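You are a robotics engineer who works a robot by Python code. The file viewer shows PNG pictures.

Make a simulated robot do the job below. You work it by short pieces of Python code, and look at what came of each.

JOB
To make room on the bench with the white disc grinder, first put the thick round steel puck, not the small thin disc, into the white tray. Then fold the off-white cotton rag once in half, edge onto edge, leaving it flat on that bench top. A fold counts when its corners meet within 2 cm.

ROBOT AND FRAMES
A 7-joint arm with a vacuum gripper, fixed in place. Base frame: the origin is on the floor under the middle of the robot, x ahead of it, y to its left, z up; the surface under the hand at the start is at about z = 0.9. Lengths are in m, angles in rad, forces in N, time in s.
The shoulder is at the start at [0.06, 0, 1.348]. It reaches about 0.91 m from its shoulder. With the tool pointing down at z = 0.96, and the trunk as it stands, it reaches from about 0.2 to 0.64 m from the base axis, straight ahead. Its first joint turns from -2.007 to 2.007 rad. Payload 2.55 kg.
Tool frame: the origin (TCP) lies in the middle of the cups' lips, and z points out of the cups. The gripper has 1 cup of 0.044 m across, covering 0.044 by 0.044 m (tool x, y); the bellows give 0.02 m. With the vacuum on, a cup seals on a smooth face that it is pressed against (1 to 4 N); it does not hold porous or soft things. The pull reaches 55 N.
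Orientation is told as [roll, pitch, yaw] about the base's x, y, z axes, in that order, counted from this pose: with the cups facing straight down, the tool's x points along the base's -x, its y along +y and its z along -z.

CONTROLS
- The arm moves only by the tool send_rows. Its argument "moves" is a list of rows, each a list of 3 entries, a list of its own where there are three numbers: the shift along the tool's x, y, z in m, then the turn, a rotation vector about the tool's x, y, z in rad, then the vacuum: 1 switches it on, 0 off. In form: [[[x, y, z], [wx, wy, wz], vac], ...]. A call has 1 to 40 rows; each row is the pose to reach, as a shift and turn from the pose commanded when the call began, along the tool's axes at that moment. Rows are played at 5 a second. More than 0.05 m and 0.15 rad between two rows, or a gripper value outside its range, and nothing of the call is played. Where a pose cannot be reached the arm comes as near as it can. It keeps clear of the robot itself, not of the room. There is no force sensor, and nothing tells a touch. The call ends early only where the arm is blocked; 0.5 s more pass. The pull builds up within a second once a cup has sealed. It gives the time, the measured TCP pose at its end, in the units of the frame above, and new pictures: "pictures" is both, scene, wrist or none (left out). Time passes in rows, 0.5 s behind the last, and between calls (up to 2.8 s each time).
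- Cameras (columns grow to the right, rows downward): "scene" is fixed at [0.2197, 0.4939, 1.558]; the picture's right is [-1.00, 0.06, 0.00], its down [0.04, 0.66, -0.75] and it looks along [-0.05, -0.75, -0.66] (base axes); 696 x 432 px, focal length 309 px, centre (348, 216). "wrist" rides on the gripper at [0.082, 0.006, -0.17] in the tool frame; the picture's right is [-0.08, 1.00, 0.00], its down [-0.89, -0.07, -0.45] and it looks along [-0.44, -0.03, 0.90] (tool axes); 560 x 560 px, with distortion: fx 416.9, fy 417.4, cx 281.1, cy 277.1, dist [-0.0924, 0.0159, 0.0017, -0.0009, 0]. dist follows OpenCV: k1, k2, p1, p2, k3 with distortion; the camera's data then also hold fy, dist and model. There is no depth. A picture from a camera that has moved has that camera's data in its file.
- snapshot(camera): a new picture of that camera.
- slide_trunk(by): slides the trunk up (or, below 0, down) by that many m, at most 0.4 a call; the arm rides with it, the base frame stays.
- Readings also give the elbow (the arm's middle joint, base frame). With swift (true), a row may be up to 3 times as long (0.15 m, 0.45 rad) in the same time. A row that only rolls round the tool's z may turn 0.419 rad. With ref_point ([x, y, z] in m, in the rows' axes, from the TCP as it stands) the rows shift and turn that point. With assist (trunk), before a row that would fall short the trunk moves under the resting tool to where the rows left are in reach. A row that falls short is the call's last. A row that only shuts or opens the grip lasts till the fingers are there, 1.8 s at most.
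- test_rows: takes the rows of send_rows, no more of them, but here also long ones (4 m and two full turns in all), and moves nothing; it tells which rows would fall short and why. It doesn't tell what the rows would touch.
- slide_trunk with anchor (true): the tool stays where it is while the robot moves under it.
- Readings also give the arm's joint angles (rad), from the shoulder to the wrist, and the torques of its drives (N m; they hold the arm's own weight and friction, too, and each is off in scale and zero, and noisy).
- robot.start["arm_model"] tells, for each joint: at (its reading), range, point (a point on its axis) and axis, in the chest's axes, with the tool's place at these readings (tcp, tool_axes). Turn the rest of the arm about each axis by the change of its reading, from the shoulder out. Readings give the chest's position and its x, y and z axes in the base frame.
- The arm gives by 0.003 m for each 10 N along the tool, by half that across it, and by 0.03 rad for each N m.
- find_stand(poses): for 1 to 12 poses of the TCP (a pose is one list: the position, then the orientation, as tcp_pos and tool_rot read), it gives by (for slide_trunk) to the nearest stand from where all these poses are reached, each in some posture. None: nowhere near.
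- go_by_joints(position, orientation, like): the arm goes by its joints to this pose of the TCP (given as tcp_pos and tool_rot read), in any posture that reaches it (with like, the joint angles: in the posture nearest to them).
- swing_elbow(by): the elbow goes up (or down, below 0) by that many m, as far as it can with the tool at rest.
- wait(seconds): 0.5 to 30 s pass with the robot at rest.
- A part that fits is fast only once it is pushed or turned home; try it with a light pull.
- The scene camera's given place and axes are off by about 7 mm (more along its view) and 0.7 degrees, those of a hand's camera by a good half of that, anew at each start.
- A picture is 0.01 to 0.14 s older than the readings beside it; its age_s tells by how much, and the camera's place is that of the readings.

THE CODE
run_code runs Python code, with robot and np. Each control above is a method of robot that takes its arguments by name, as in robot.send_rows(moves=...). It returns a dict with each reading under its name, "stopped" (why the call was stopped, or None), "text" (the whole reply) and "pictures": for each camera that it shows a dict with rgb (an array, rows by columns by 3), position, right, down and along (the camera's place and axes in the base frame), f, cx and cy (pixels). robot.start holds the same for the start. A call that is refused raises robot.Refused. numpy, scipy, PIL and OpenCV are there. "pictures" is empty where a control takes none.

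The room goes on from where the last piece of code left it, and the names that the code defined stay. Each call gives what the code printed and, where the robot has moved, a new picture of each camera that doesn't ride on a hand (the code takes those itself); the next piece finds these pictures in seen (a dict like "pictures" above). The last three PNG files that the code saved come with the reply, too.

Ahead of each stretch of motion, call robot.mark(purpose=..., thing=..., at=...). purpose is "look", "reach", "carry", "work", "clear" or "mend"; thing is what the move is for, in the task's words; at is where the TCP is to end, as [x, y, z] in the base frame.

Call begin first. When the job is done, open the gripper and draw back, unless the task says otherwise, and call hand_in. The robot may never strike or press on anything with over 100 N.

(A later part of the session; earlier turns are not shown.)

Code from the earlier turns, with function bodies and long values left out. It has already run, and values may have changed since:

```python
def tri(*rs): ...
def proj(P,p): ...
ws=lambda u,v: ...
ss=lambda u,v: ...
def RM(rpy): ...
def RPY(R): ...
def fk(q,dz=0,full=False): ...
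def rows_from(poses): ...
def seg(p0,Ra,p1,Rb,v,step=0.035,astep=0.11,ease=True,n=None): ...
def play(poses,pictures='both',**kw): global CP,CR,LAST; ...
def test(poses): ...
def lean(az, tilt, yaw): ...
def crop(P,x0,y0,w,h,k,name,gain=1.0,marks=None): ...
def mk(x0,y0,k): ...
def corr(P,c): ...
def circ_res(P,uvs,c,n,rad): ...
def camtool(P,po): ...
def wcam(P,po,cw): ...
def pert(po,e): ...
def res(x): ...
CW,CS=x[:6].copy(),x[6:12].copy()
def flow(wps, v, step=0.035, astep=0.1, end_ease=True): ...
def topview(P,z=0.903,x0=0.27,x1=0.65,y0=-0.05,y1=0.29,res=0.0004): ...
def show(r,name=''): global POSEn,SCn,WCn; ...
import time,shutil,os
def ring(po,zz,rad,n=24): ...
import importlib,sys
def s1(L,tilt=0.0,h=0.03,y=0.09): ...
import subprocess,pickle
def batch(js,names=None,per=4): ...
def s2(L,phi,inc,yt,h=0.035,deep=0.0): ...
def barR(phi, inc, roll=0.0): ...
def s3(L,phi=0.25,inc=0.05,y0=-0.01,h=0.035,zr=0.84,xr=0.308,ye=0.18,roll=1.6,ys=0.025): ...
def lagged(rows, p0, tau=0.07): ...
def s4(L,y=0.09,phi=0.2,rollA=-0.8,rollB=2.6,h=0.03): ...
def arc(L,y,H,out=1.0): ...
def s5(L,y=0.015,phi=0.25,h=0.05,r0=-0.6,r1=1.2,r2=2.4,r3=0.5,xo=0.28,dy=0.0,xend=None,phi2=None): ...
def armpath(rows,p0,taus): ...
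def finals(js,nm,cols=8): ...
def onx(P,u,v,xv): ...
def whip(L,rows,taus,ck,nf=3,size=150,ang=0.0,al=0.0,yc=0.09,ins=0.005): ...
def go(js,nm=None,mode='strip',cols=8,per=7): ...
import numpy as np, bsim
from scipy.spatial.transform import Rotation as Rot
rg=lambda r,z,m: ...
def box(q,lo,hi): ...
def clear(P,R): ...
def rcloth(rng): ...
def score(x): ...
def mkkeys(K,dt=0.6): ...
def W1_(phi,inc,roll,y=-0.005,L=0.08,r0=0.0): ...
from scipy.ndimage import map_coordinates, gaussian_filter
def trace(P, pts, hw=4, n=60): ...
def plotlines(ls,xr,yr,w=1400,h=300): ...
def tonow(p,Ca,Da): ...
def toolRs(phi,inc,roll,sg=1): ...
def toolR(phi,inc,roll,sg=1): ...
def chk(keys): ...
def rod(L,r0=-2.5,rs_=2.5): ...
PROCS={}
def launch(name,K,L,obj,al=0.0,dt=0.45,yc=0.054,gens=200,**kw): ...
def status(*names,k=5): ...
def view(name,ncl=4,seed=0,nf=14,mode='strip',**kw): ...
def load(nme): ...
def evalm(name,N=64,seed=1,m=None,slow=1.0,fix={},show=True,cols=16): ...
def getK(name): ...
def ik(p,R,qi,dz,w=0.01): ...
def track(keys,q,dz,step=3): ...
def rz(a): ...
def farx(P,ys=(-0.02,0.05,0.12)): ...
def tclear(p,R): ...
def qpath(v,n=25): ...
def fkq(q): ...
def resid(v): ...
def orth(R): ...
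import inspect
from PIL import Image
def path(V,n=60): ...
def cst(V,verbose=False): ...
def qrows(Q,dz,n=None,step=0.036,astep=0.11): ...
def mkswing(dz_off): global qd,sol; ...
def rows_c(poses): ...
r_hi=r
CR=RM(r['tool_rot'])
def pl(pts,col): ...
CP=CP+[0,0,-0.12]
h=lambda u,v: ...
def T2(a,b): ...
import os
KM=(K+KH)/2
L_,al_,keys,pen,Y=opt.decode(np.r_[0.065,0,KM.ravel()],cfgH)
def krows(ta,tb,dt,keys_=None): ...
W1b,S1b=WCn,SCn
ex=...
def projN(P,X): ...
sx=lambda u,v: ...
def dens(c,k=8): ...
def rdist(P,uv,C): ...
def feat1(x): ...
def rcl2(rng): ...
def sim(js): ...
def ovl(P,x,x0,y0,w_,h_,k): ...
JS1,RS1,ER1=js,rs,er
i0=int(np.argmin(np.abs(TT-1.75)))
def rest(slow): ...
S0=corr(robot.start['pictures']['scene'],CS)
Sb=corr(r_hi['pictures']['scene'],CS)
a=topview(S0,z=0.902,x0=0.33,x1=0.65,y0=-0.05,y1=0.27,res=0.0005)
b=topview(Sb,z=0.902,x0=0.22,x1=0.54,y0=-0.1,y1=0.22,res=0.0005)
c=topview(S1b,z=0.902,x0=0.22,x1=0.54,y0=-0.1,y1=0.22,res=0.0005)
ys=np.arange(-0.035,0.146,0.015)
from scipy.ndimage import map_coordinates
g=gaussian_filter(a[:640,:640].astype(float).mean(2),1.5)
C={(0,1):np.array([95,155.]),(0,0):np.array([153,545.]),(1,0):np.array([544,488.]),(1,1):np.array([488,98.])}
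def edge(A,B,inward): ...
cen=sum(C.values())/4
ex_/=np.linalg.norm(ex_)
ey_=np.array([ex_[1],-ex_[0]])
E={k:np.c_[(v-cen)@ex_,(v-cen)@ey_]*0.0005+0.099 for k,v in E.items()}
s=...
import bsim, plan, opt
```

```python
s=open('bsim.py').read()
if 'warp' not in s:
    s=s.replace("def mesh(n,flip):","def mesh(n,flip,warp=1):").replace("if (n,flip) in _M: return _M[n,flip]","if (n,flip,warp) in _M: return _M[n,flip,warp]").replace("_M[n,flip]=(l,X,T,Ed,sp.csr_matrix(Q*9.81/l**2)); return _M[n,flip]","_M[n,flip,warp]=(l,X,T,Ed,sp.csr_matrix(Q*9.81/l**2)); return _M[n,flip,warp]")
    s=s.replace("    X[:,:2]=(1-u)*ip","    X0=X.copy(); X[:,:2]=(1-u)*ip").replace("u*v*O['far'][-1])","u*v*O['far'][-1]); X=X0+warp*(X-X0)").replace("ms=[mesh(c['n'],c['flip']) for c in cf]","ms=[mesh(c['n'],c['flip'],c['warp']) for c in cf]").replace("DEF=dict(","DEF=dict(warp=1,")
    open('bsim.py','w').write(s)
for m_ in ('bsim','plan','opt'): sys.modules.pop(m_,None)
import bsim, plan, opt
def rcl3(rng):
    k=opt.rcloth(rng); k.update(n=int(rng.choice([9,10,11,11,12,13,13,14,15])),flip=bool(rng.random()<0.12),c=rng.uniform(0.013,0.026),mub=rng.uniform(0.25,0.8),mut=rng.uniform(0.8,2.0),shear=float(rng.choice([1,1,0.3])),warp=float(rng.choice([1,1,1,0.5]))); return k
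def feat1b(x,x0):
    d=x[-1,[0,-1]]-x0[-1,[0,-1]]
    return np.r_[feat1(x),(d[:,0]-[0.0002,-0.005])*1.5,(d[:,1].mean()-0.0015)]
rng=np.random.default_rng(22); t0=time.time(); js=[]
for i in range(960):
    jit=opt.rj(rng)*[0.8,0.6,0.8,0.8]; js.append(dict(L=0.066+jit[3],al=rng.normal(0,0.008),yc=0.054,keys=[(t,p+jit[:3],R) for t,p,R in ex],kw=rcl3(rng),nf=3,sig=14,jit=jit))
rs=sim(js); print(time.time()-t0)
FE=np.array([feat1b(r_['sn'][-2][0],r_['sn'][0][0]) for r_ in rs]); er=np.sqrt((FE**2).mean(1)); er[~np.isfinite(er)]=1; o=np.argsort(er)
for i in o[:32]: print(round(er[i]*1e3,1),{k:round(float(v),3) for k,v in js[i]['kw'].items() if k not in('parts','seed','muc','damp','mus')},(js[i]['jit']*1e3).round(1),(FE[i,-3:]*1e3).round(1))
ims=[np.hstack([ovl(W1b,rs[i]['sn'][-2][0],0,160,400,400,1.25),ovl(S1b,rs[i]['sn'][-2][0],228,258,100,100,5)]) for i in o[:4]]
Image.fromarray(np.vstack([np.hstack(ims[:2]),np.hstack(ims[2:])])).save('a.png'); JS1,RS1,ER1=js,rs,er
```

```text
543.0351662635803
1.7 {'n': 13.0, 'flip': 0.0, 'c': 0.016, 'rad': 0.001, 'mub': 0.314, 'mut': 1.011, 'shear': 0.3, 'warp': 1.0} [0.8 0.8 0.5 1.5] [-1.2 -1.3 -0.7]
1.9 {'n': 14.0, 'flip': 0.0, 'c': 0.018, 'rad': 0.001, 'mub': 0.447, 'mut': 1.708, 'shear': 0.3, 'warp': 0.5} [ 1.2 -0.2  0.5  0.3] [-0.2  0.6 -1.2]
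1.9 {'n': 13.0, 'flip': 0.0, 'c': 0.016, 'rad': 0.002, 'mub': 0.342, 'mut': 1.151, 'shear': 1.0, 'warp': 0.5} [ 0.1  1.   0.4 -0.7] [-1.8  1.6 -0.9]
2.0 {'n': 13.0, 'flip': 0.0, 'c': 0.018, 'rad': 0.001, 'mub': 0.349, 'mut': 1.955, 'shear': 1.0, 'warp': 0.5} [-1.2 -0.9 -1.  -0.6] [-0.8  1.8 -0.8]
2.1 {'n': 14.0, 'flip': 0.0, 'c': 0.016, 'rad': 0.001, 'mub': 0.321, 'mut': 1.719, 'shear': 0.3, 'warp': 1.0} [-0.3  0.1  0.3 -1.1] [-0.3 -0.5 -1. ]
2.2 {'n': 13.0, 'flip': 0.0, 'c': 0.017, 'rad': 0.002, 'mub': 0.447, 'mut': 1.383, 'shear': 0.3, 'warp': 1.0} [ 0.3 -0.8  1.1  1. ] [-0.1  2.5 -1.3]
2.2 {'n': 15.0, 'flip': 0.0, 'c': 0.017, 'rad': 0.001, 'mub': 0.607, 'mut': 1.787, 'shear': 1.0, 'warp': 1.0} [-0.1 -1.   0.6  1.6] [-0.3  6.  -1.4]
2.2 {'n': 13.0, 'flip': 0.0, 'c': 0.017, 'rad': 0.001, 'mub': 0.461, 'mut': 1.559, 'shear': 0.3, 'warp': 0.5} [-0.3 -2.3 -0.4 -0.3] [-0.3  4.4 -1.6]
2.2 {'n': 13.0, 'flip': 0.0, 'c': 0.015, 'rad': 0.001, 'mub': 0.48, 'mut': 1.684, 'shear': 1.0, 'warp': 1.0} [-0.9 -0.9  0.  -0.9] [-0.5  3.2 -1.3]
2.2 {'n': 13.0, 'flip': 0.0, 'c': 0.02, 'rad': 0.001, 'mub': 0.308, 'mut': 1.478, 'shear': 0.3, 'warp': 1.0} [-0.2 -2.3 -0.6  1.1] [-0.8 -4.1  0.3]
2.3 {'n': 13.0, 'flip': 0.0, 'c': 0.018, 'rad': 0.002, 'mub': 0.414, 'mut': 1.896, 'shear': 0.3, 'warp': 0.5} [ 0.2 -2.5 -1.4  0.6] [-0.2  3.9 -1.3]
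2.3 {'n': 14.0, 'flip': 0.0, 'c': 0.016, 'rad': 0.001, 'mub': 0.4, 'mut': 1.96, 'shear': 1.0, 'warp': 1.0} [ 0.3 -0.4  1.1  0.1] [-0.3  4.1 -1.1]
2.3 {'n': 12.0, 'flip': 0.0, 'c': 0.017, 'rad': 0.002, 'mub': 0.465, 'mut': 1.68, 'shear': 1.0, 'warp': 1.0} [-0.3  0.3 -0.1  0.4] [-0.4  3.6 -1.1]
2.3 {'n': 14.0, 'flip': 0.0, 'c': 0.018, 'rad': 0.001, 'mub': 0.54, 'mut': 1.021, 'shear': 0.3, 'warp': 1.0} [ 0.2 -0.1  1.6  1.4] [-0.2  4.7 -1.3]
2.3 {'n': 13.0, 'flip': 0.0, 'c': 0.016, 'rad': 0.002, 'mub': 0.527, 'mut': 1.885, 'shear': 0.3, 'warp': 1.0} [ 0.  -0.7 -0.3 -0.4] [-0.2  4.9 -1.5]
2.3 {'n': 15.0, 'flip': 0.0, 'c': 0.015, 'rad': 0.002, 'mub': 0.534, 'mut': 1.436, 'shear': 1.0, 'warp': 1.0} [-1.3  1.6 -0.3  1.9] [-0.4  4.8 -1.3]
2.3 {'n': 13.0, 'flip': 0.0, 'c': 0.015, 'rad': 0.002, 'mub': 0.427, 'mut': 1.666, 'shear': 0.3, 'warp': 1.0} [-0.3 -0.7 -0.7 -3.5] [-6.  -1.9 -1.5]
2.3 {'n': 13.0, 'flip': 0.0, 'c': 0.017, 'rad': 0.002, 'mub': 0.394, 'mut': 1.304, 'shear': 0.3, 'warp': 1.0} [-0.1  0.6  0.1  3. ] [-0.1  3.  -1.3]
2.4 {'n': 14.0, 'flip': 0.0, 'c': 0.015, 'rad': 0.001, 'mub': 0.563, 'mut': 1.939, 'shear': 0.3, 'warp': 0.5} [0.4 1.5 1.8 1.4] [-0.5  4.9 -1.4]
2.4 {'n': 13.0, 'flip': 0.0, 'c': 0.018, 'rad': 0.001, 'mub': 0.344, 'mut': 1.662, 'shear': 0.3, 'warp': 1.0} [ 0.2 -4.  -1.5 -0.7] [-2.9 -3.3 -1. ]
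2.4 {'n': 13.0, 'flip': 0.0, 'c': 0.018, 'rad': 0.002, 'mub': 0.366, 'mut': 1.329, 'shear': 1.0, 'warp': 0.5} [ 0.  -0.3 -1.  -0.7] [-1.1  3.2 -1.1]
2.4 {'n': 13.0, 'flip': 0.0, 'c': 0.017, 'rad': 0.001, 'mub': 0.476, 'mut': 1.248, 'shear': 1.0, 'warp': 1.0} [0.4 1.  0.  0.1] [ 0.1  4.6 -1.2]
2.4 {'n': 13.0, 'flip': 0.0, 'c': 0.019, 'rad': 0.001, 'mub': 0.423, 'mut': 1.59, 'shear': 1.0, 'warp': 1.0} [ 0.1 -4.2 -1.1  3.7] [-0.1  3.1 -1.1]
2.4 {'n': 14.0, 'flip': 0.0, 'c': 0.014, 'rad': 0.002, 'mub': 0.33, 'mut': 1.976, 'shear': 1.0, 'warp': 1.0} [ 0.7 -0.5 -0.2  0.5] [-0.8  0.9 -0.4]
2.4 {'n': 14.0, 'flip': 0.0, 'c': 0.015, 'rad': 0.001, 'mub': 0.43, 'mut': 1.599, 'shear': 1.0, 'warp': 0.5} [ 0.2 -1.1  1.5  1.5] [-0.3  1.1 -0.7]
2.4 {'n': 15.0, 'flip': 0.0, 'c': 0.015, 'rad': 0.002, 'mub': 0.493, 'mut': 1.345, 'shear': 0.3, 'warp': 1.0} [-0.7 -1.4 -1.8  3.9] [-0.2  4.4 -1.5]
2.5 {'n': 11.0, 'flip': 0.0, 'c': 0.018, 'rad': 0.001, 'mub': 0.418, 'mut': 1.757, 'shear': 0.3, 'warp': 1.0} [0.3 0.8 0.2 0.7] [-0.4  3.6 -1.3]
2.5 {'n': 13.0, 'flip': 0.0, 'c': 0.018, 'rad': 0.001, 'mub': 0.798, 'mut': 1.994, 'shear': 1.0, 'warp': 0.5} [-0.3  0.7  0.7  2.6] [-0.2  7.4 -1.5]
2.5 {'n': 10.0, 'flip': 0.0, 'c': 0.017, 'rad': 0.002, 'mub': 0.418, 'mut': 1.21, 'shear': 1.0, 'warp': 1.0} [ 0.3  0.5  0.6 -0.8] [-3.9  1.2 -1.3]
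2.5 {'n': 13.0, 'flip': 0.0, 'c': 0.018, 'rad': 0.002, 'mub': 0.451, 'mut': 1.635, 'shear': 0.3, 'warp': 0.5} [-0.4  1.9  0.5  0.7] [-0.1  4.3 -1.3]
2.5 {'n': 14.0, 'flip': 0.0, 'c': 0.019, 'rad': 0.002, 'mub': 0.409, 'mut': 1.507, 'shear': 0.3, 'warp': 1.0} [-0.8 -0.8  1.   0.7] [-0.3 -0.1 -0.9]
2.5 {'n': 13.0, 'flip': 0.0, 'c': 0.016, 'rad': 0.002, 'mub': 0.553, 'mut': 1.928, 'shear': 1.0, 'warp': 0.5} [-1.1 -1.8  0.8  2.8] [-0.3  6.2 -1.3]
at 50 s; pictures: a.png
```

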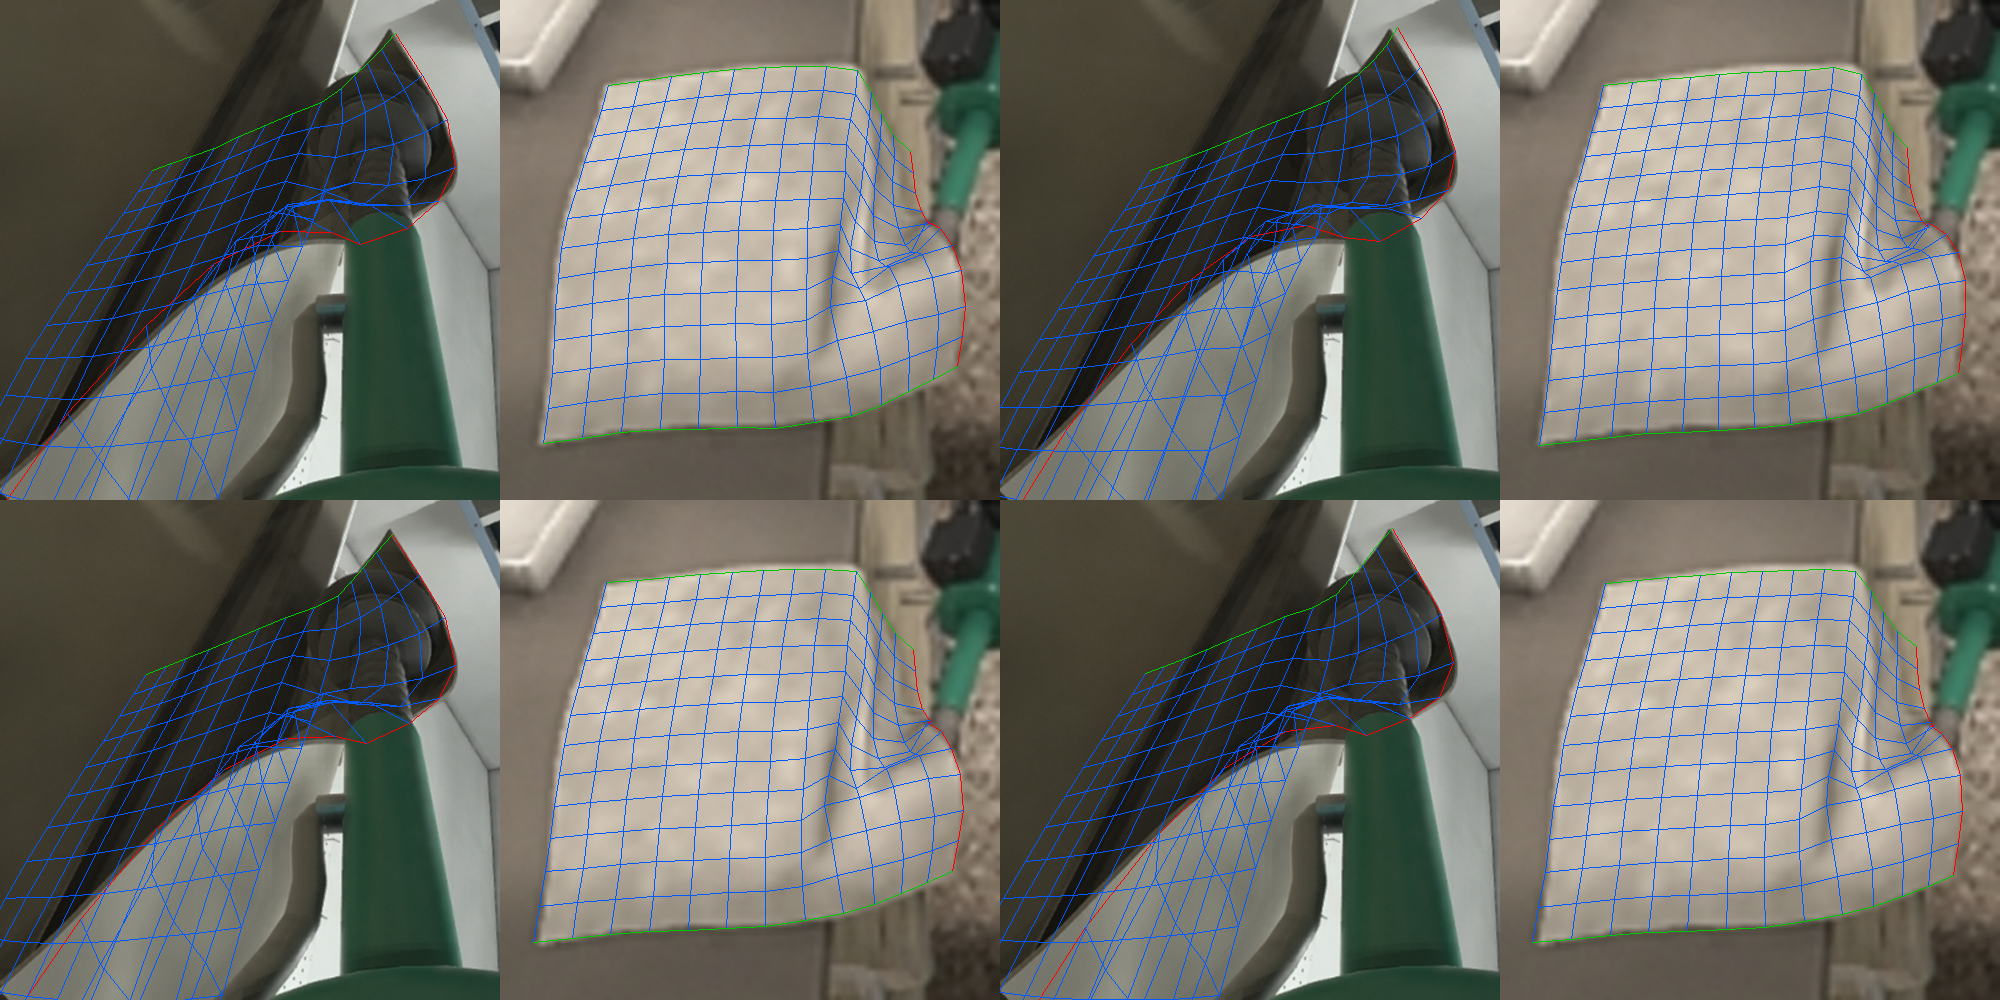

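```python
ENS=[dict(kw=JS1[i]['kw'],x=RS1[i]['sn'][-2][0],jit=JS1[i]['jit'][:3]) for i in np.argsort(ER1)[:32]]
open('opt2.py','w').write('''
import os
os.environ['OMP_NUM_THREADS']='1';os.environ['OPENBLAS_NUM_THREADS']='1'
import sys,pickle,time,numpy as np,bsim,multiprocessing as mp
from plan import *
from opt import toolRv
from scipy.interpolate import PchipInterpolator
from scipy.ndimage import maximum_filter1d,gaussian_filter1d
def decode(v,cfg):
    K=v.reshape(-1,6).copy(); pen=0.02*np.maximum(-0.25-K[:,4],0).sum(); K[:,4]=np.clip(K[:,4],-0.25,1.5); K[:,3]=np.clip(K[:,3],-0.6,0.9)
    K=np.vstack([cfg['start'],K]); d_=np.diff(K,axis=0); dur=np.maximum(np.maximum(cfg['dt'],np.linalg.norm(d_[:,:3],axis=1)/0.13),np.linalg.norm(d_[:,3:],axis=1)/1.5)
    pen+=0.01*max(0,dur.sum()-3.2)+0.002*np.abs(d_[:,3:5]).sum()+0.0005*np.abs(d_[:,5]).sum(); dur*=min(1,3.8/dur.sum()); ts=np.r_[0,0.05,0.05+np.cumsum(dur)]; K=np.vstack([K[0],K])
    K=np.vstack([K,K[-1]+[0.02,0,0.04,0,0,0]]); ts=np.r_[ts,ts[-1]+0.3]
    tt=np.arange(0,ts[-1]+1e-6,0.05); Y=PchipInterpolator(ts,K)(tt); P=Y[:,:3].copy(); R=toolRv(Y[:,3:]); q=arm(P,R)[0]; q7=np.unwrap(q[:,6]); q7-=2*np.pi*np.round((q7[0]-(2.7-Y[0,5]))/2/np.pi); ex=q7-np.clip(q7,-2.8,2.8); Y[:,5]+=ex; R=toolRv(Y[:,3:]); pen+=0.01*np.abs(ex).mean()+0.1*max(0,-1.9-q[:,5].min())+0.1*max(0,np.abs(q[:,4]).max()-2.75); sh=np.zeros(len(tt))
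    for it in range(4):
        c=clear(P,R)-0.001; bad=c<-1e-4
        if not bad.any(): break
        g=np.zeros_like(P); g[bad]=np.stack([clear(P[bad]+[0.002,0,0],R[bad])-0.001-c[bad],0*c[bad],clear(P[bad]+[0,0,0.002],R[bad])-0.001-c[bad]],1)
        g[(np.abs(g).sum(1)<5e-4)|(g[:,2]<0)|(P[:,2]<0.885)]=[-1,0,0]; g/=np.linalg.norm(g,axis=1)[:,None]; d=g*np.maximum(-c,0)[:,None]
        d=np.sign(d.sum(0))*gaussian_filter1d(maximum_filter1d(np.abs(d),3,axis=0),0.8,axis=0,mode='nearest'); d[:2]=0; P+=d; sh+=np.linalg.norm(d,axis=1)
    pen+=0.25*sh.mean()+5*max(0,-clear(P,R).min())
    return [(t,p,r) for t,p,r in zip(tt,P,R)],pen,np.c_[P,Y[:,3:]]
def cost(r):
    x=r['x']; sc=score(x)
    if sc>0.2: return sc
    cr=np.linalg.norm(x[0,[0,-1]]-x[-1,[0,-1]],axis=1).max()
    return sc+0.01*np.clip((cr-0.012)/0.008,0,1)+0.4*max(0,x[...,2].max()-0.915)+0.1*(x[...,2]<0.89).mean()+0.5*max(0,XE+0.003-x[...,0].min())
def mkjob(dec,e,jit):
    keys,pen,Y=dec
    return dict(x=e['x'],kw=e['kw'],keys=[(t,p+e['jit']+jit*min(1,t/0.6),r) for t,p,r in keys],nf=2,sig=14,pen=pen)
def rj(rng): return rng.normal(0,1,3)*[0.001,0.0015,0.0015]
def run(js):
    with np.errstate(all='ignore'):
        try: return np.array([cost(r) for r in bsim.runjobs(js)])
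        except Exception as e: return np.full(len(js),0.1)
if __name__=='__main__':
    name=sys.argv[1]; cfg=pickle.load(open(name+'.cfg','rb')); rng=np.random.default_rng(int(time.time())%10000); sc=cfg['scale']; n=len(sc); lam=64; mu=24
    m=cfg['v0'].copy(); C=np.eye(n); sig=cfg.get('sig',1.0); w=np.log(mu+0.5)-np.log(np.arange(1,mu+1)); w/=w.sum(); me=1/(w@w); pc=np.zeros(n); hist=[]; pool=mp.Pool(2); ms=[]
    for g in range(cfg['gens']):
        if os.path.exists(name+'.stop'): break
        A=np.linalg.cholesky(C); z=rng.normal(size=(lam//2,n))@A.T; z=np.stack([z,-z],1).reshape(lam,n); js=[]
        for k,ei in enumerate(rng.choice(len(cfg['ens']),8,replace=False)):
            jit=rj(rng); js+=[mkjob(decode(m+sig*sc*z[8*k+i],cfg),cfg['ens'][ei],jit) for i in range(8)]
        raw=np.concatenate(pool.map(run,[js[i:i+16] for i in range(0,64,16)],1)); c=(raw+[j['pen'] for j in js]).reshape(8,8); f=(c-0.8*c.mean(1,keepdims=True)).ravel()
        o=np.argsort(f)[:mu]; y=w@z[o]; m=m+cfg.get('lr',1)*sig*sc*y; pc=0.85*pc+np.sqrt(0.15*1.85*me)*y
        C=0.945*C+0.05*(z[o].T*w)@z[o]+0.005*np.outer(pc,pc); sig=max(sig*cfg.get('decay',0.99),0.3); ms.append(m)
        hist.append((raw.mean(),np.median(raw),raw.min(),(raw<0.02).mean())); pickle.dump(dict(m=m,C=C,sig=sig,hist=hist,ms=ms),open(name+'.tmp','wb')); os.replace(name+'.tmp',name+'.out')
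''')
sys.modules.pop('opt2',None); import opt2
def mkcfg(Kr,start,ens,**kw):
    Kr=np.array(Kr,float); c=dict(v0=Kr.ravel(),scale=np.tile([0.005,0.01,0.006,0.08,0.1,0.35],len(Kr)),dt=0.35,start=np.array(start),ens=ens,gens=400); c.update(kw); return c
def launch2(name,c):
    pickle.dump(c,open(name+'.cfg','wb'))
    if os.path.exists(name+'.stop'): os.remove(name+'.stop')
    PROCS[name]=subprocess.Popen([sys.executable,'opt2.py',name],stdout=open(name+'.log','w'),stderr=subprocess.STDOUT)
def eval2(v,c,reps=1,seed=0,mode='final',sel=None,nf=2,size=120):
    rng=np.random.default_rng(seed); dec=opt2.decode(np.ravel(v),c); es=(c['ens'] if sel is None else [c['ens'][i] for i in sel])*reps
    js=[dict(opt2.mkjob(dec,e,opt2.rj(rng)),o=(0.38,0.055,0.9),size=size,nf=nf) for e in es]
    if mode=='strip':
        for j in js: j['kw']=dict(j['kw'],front=True)
    rs=go(js,[(f"n{e['kw']['n']} c{e['kw']['c']*1e3:.0f} w{e['kw']['warp']}",f"b{e['kw']['mub']:.2f} t{e['kw']['mut']:.1f}") for e in es],mode=mode,cols=16,per=4)
    cs=np.array([opt2.cost(r_) for r_ in rs]); cr=np.array([np.linalg.norm(r_['x'][0,[0,-1]]-r_['x'][-1,[0,-1]],axis=1).max() for r_ in rs])
    print('pen',round(dec[1],4),'T',round(dec[0][-1][0],2),'cost',cs.mean().round(4),'corners ok',(cr<0.02).mean(),'zmax',np.median([r_['x'][...,2].max() for r_ in rs]).round(3)); return js,rs
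cJ=mkcfg(KM[4:],Y[i0],ENS,sig=0.8)
js,rs=eval2(cJ['v0'],cJ)
```

```text
s 26
pen 0.0031 T 2.45 cost 0.0348 corners ok 0.4375 zmax 0.915
at 50 s; pictures: a.png
```

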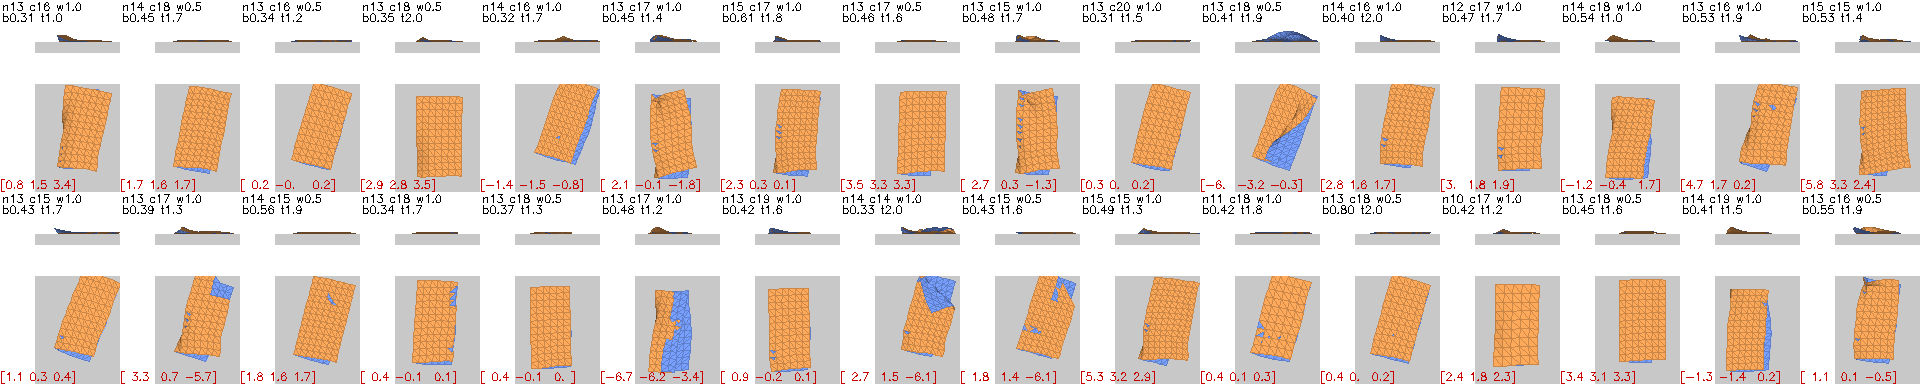

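```python
launch2('J1',cJ); time.sleep(2900); status('J1'); oJ=pickle.load(open('J1.out','rb')); print(oJ['m'].reshape(-1,6),oJ['sig'])
```

```text
J1 62 None
[[0.037 0.035 0.029 0.029 0.023 0.026 0.024 0.024 0.028 0.031 0.026 0.018 0.018]
 [0.005 0.005 0.005 0.005 0.004 0.004 0.005 0.004 0.005 0.005 0.005 0.004 0.005]
 [0.334 0.322 0.431 0.428 0.544 0.547 0.634 0.591 0.488 0.45  0.591 0.659 0.648]]
[[0.305 0.077 0.915 0.165 0.089 3.069]
 [0.338 0.086 0.94  0.223 0.126 2.444]
 [0.364 0.098 0.944 0.114 0.202 2.118]
 [0.413 0.121 0.923 0.222 0.291 0.979]
 [0.459 0.128 0.931 0.165 0.354 1.038]] 0.4290145801657481
at 50 s; pictures: none, as the robot has not moved
```

```python
time.sleep(2000); open('J1.stop','w').close(); time.sleep(60); status('J1'); oJ=pickle.load(open('J1.out','rb')); mJ=np.mean(oJ['ms'][-12:],0); print(mJ.reshape(-1,6))
js,rs=eval2(mJ,cJ,reps=2); Image.open('a.png').save('b.png')
js,rs=eval2(mJ,cJ,mode='strip',sel=[0,2,3,5],nf=14,size=130)
```

```text
J1 114 0
[[0.037 0.035 0.029 0.029 0.023 0.026 0.024 0.024 0.028 0.031 0.026 0.018 0.02  0.029 0.023 0.023 0.023 0.024 0.022 0.027 0.026 0.02  0.016]
 [0.005 0.005 0.005 0.005 0.004 0.004 0.005 0.004 0.005 0.005 0.005 0.004 0.005 0.004 0.004 0.004 0.005 0.005 0.004 0.005 0.004 0.004 0.004]
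 [0.334 0.322 0.431 0.428 0.544 0.547 0.634 0.591 0.488 0.45  0.591 0.659 0.619 0.469 0.534 0.541 0.631 0.541 0.522 0.612 0.506 0.622 0.707]]
[[0.308 0.075 0.916 0.184 0.034 3.056]
 [0.341 0.087 0.939 0.214 0.11  2.263]
 [0.367 0.098 0.943 0.102 0.208 2.001]
 [0.412 0.119 0.929 0.164 0.288 0.974]
 [0.459 0.127 0.929 0.172 0.38  0.896]]
s 40
pen 0.003 T 2.6 cost 0.0194 corners ok 0.84375 zmax 0.905
s 7
pen 0.003 T 2.6 cost 0.0055 corners ok 1.0 zmax 0.904
at 50 s; pictures: b.png, a.png
```

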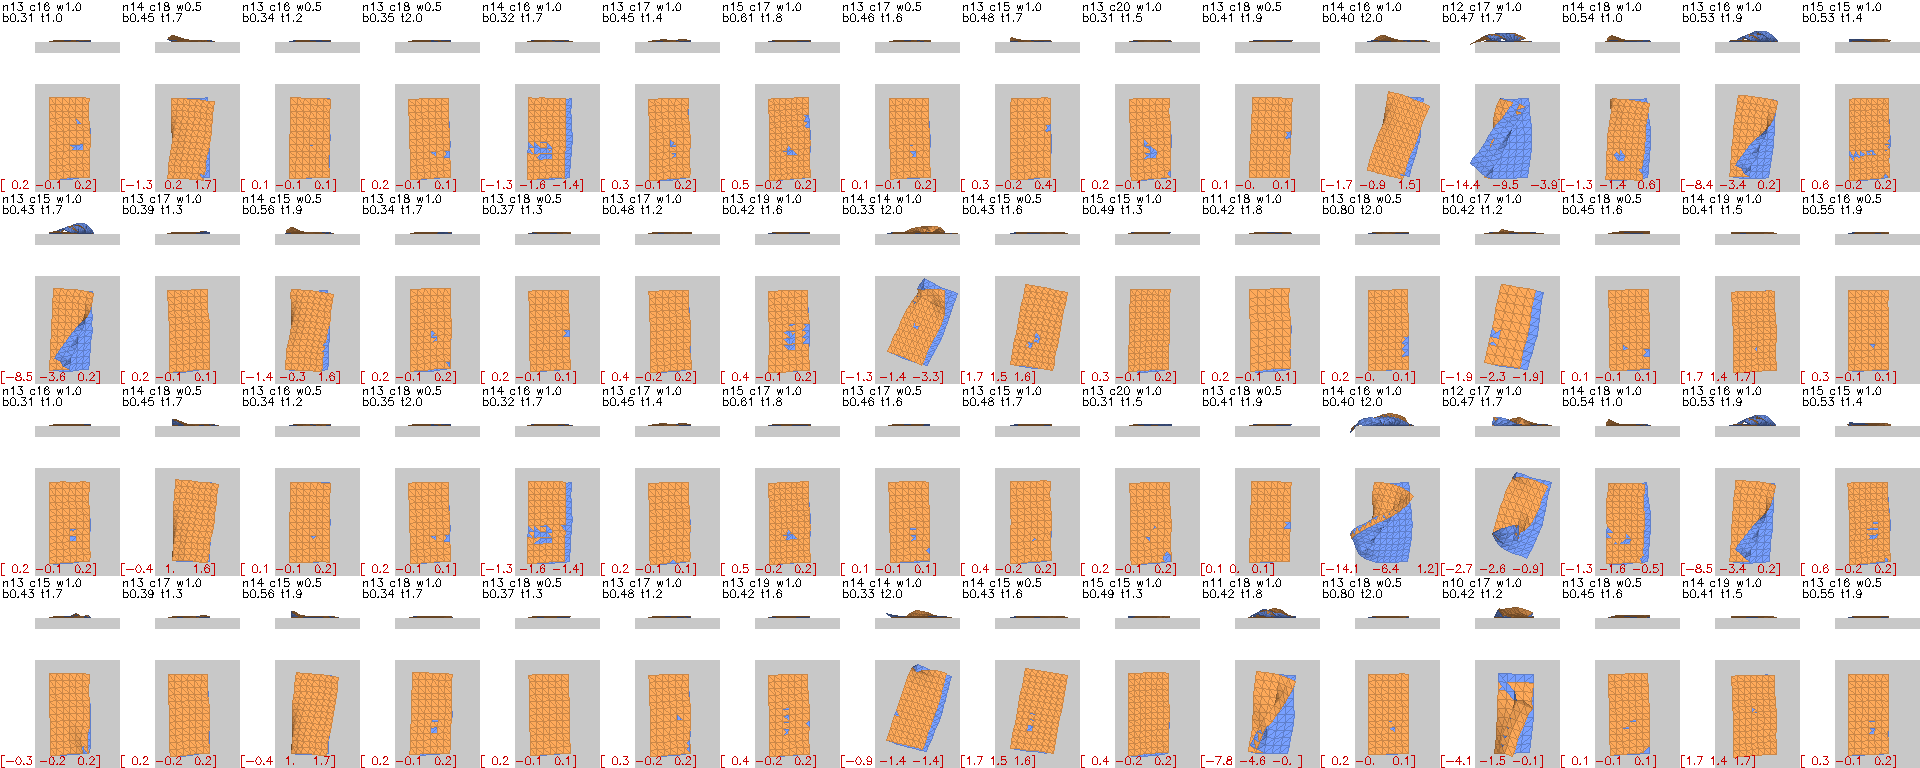

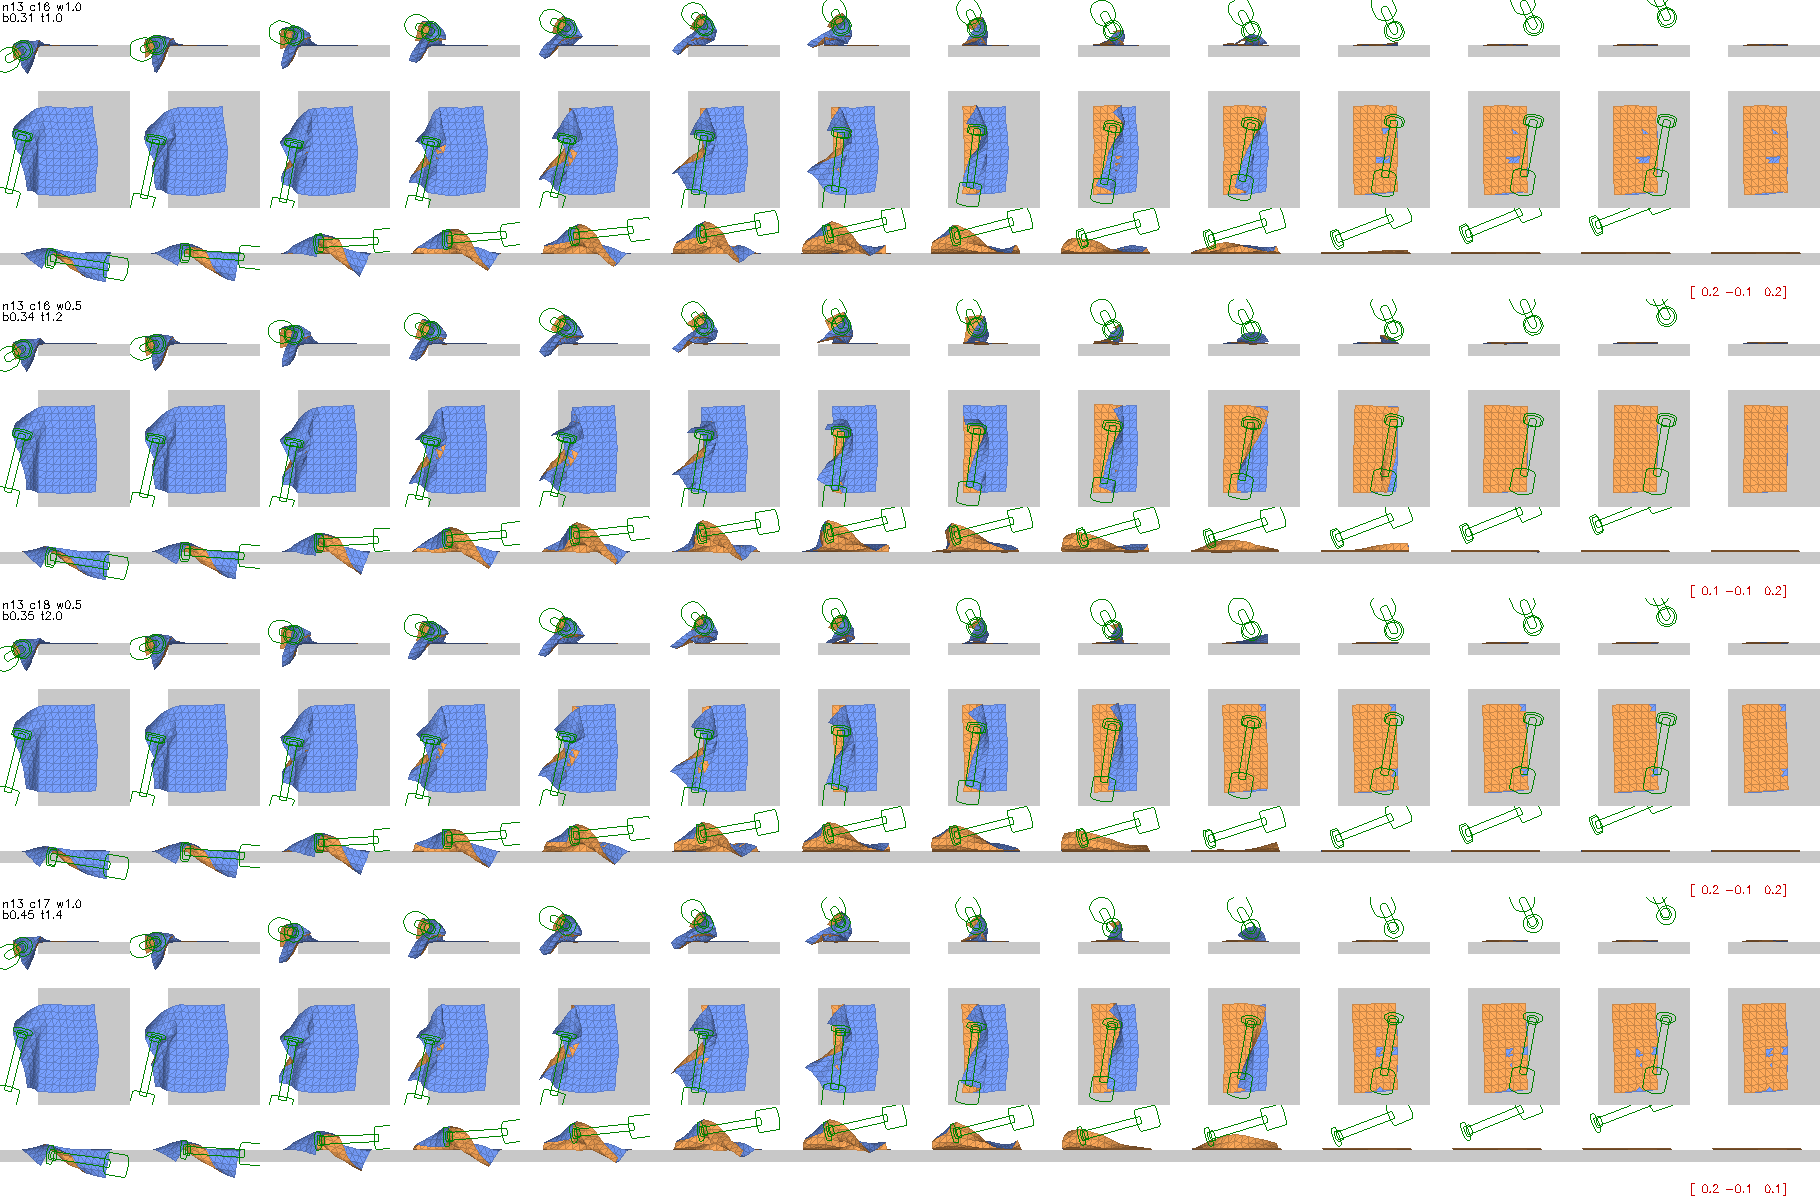

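```python
keysJ,penJ,YJ=opt2.decode(mJ,cJ); TJ=np.array([k[0] for k in keysJ])
print(np.c_[TJ,YJ,plan.clear(YJ[:,:3],opt.toolRv(YJ[:,3:]))][::2])
OFF=np.array([-0.002,0.0003,0.0017])
rw2=krows(0.1,1.1,0.1,keysJ)
tx=robot.test_rows(moves=rows_c(rw2+krows(1.1,2.5,0.2,keysJ)))['text']; print(tx)
if 'every row' in tx:
    robot.mark(purpose='work',thing='off-white cotton rag',at=[float(x) for x in rw2[-1][0]])
    r=play(rw2,swift=True); show(r); print('err',np.array(r['tcp_pos'])-CP,Rot.from_matrix(RM(r['tool_rot'])@CR.T).as_rotvec()); W2,S2=WCn,SCn
```

```text
[[ 0.     0.283  0.094  0.889  0.238 -0.144  2.7    0.012]
 [ 0.1    0.284  0.093  0.89   0.235 -0.136  2.72   0.011]
 [ 0.2    0.289  0.087  0.898  0.217 -0.083  2.84   0.006]
 [ 0.3    0.297  0.079  0.909  0.195 -0.014  2.985  0.001]
 [ 0.4    0.305  0.075  0.92   0.184  0.034  3.056  0.001]
 [ 0.5    0.313  0.076  0.925  0.187  0.053  2.997  0.001]
 [ 0.6    0.321  0.078  0.928  0.194  0.067  2.849  0.004]
 [ 0.7    0.327  0.08   0.931  0.202  0.078  2.655  0.006]
 [ 0.8    0.333  0.083  0.935  0.209  0.09   2.457  0.009]
 [ 0.9    0.339  0.086  0.938  0.213  0.105  2.298  0.012]
 [ 1.     0.346  0.089  0.94   0.202  0.127  2.204  0.015]
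 [ 1.1    0.353  0.092  0.942  0.161  0.158  2.135  0.018]
 [ 1.2    0.361  0.096  0.943  0.117  0.189  2.069  0.019]
 [ 1.3    0.368  0.099  0.943  0.102  0.211  1.982  0.02 ]
 [ 1.4    0.375  0.102  0.942  0.106  0.226  1.848  0.019]
 [ 1.5    0.381  0.105  0.94   0.115  0.237  1.674  0.016]
 [ 1.6    0.386  0.108  0.937  0.127  0.246  1.483  0.013]
 [ 1.7    0.392  0.111  0.934  0.139  0.255  1.296  0.011]
 [ 1.8    0.398  0.114  0.931  0.151  0.265  1.133  0.008]
 [ 1.9    0.406  0.117  0.929  0.16   0.277  1.017  0.006]
 [ 2.     0.415  0.12   0.929  0.165  0.294  0.964  0.006]
 [ 2.1    0.427  0.123  0.929  0.168  0.323  0.933  0.006]
 [ 2.2    0.442  0.125  0.929  0.171  0.356  0.91   0.006]
 [ 2.3    0.455  0.127  0.929  0.172  0.378  0.897  0.007]
 [ 2.4    0.464  0.127  0.931  0.172  0.38   0.896  0.008]
 [ 2.5    0.471  0.127  0.943  0.172  0.38   0.896  0.012]
 [ 2.6    0.477  0.127  0.961  0.172  0.38   0.896  0.029]]
every row is in reach
stopped None [] t 52.5 tcp [0.3529, 0.0929, 0.9428] cmd [0.351 0.093 0.943] rot [1.377, -0.554, -0.054] cmd [ 1.384 -0.557 -0.061]
 q [0.606, 1.038, 0.099, 2.079, -2.005, -1.374, 0.939] tau [0.21, -13.28, -5.41, -0.11, -0.07, -0.94, -0.05] chest [0.0005, 0.0003, 1.1929]
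err [ 0.001  0.    -0.001] [-0.006  0.003  0.004]
at 52 s; pictures: scene, a.png, b.png
```

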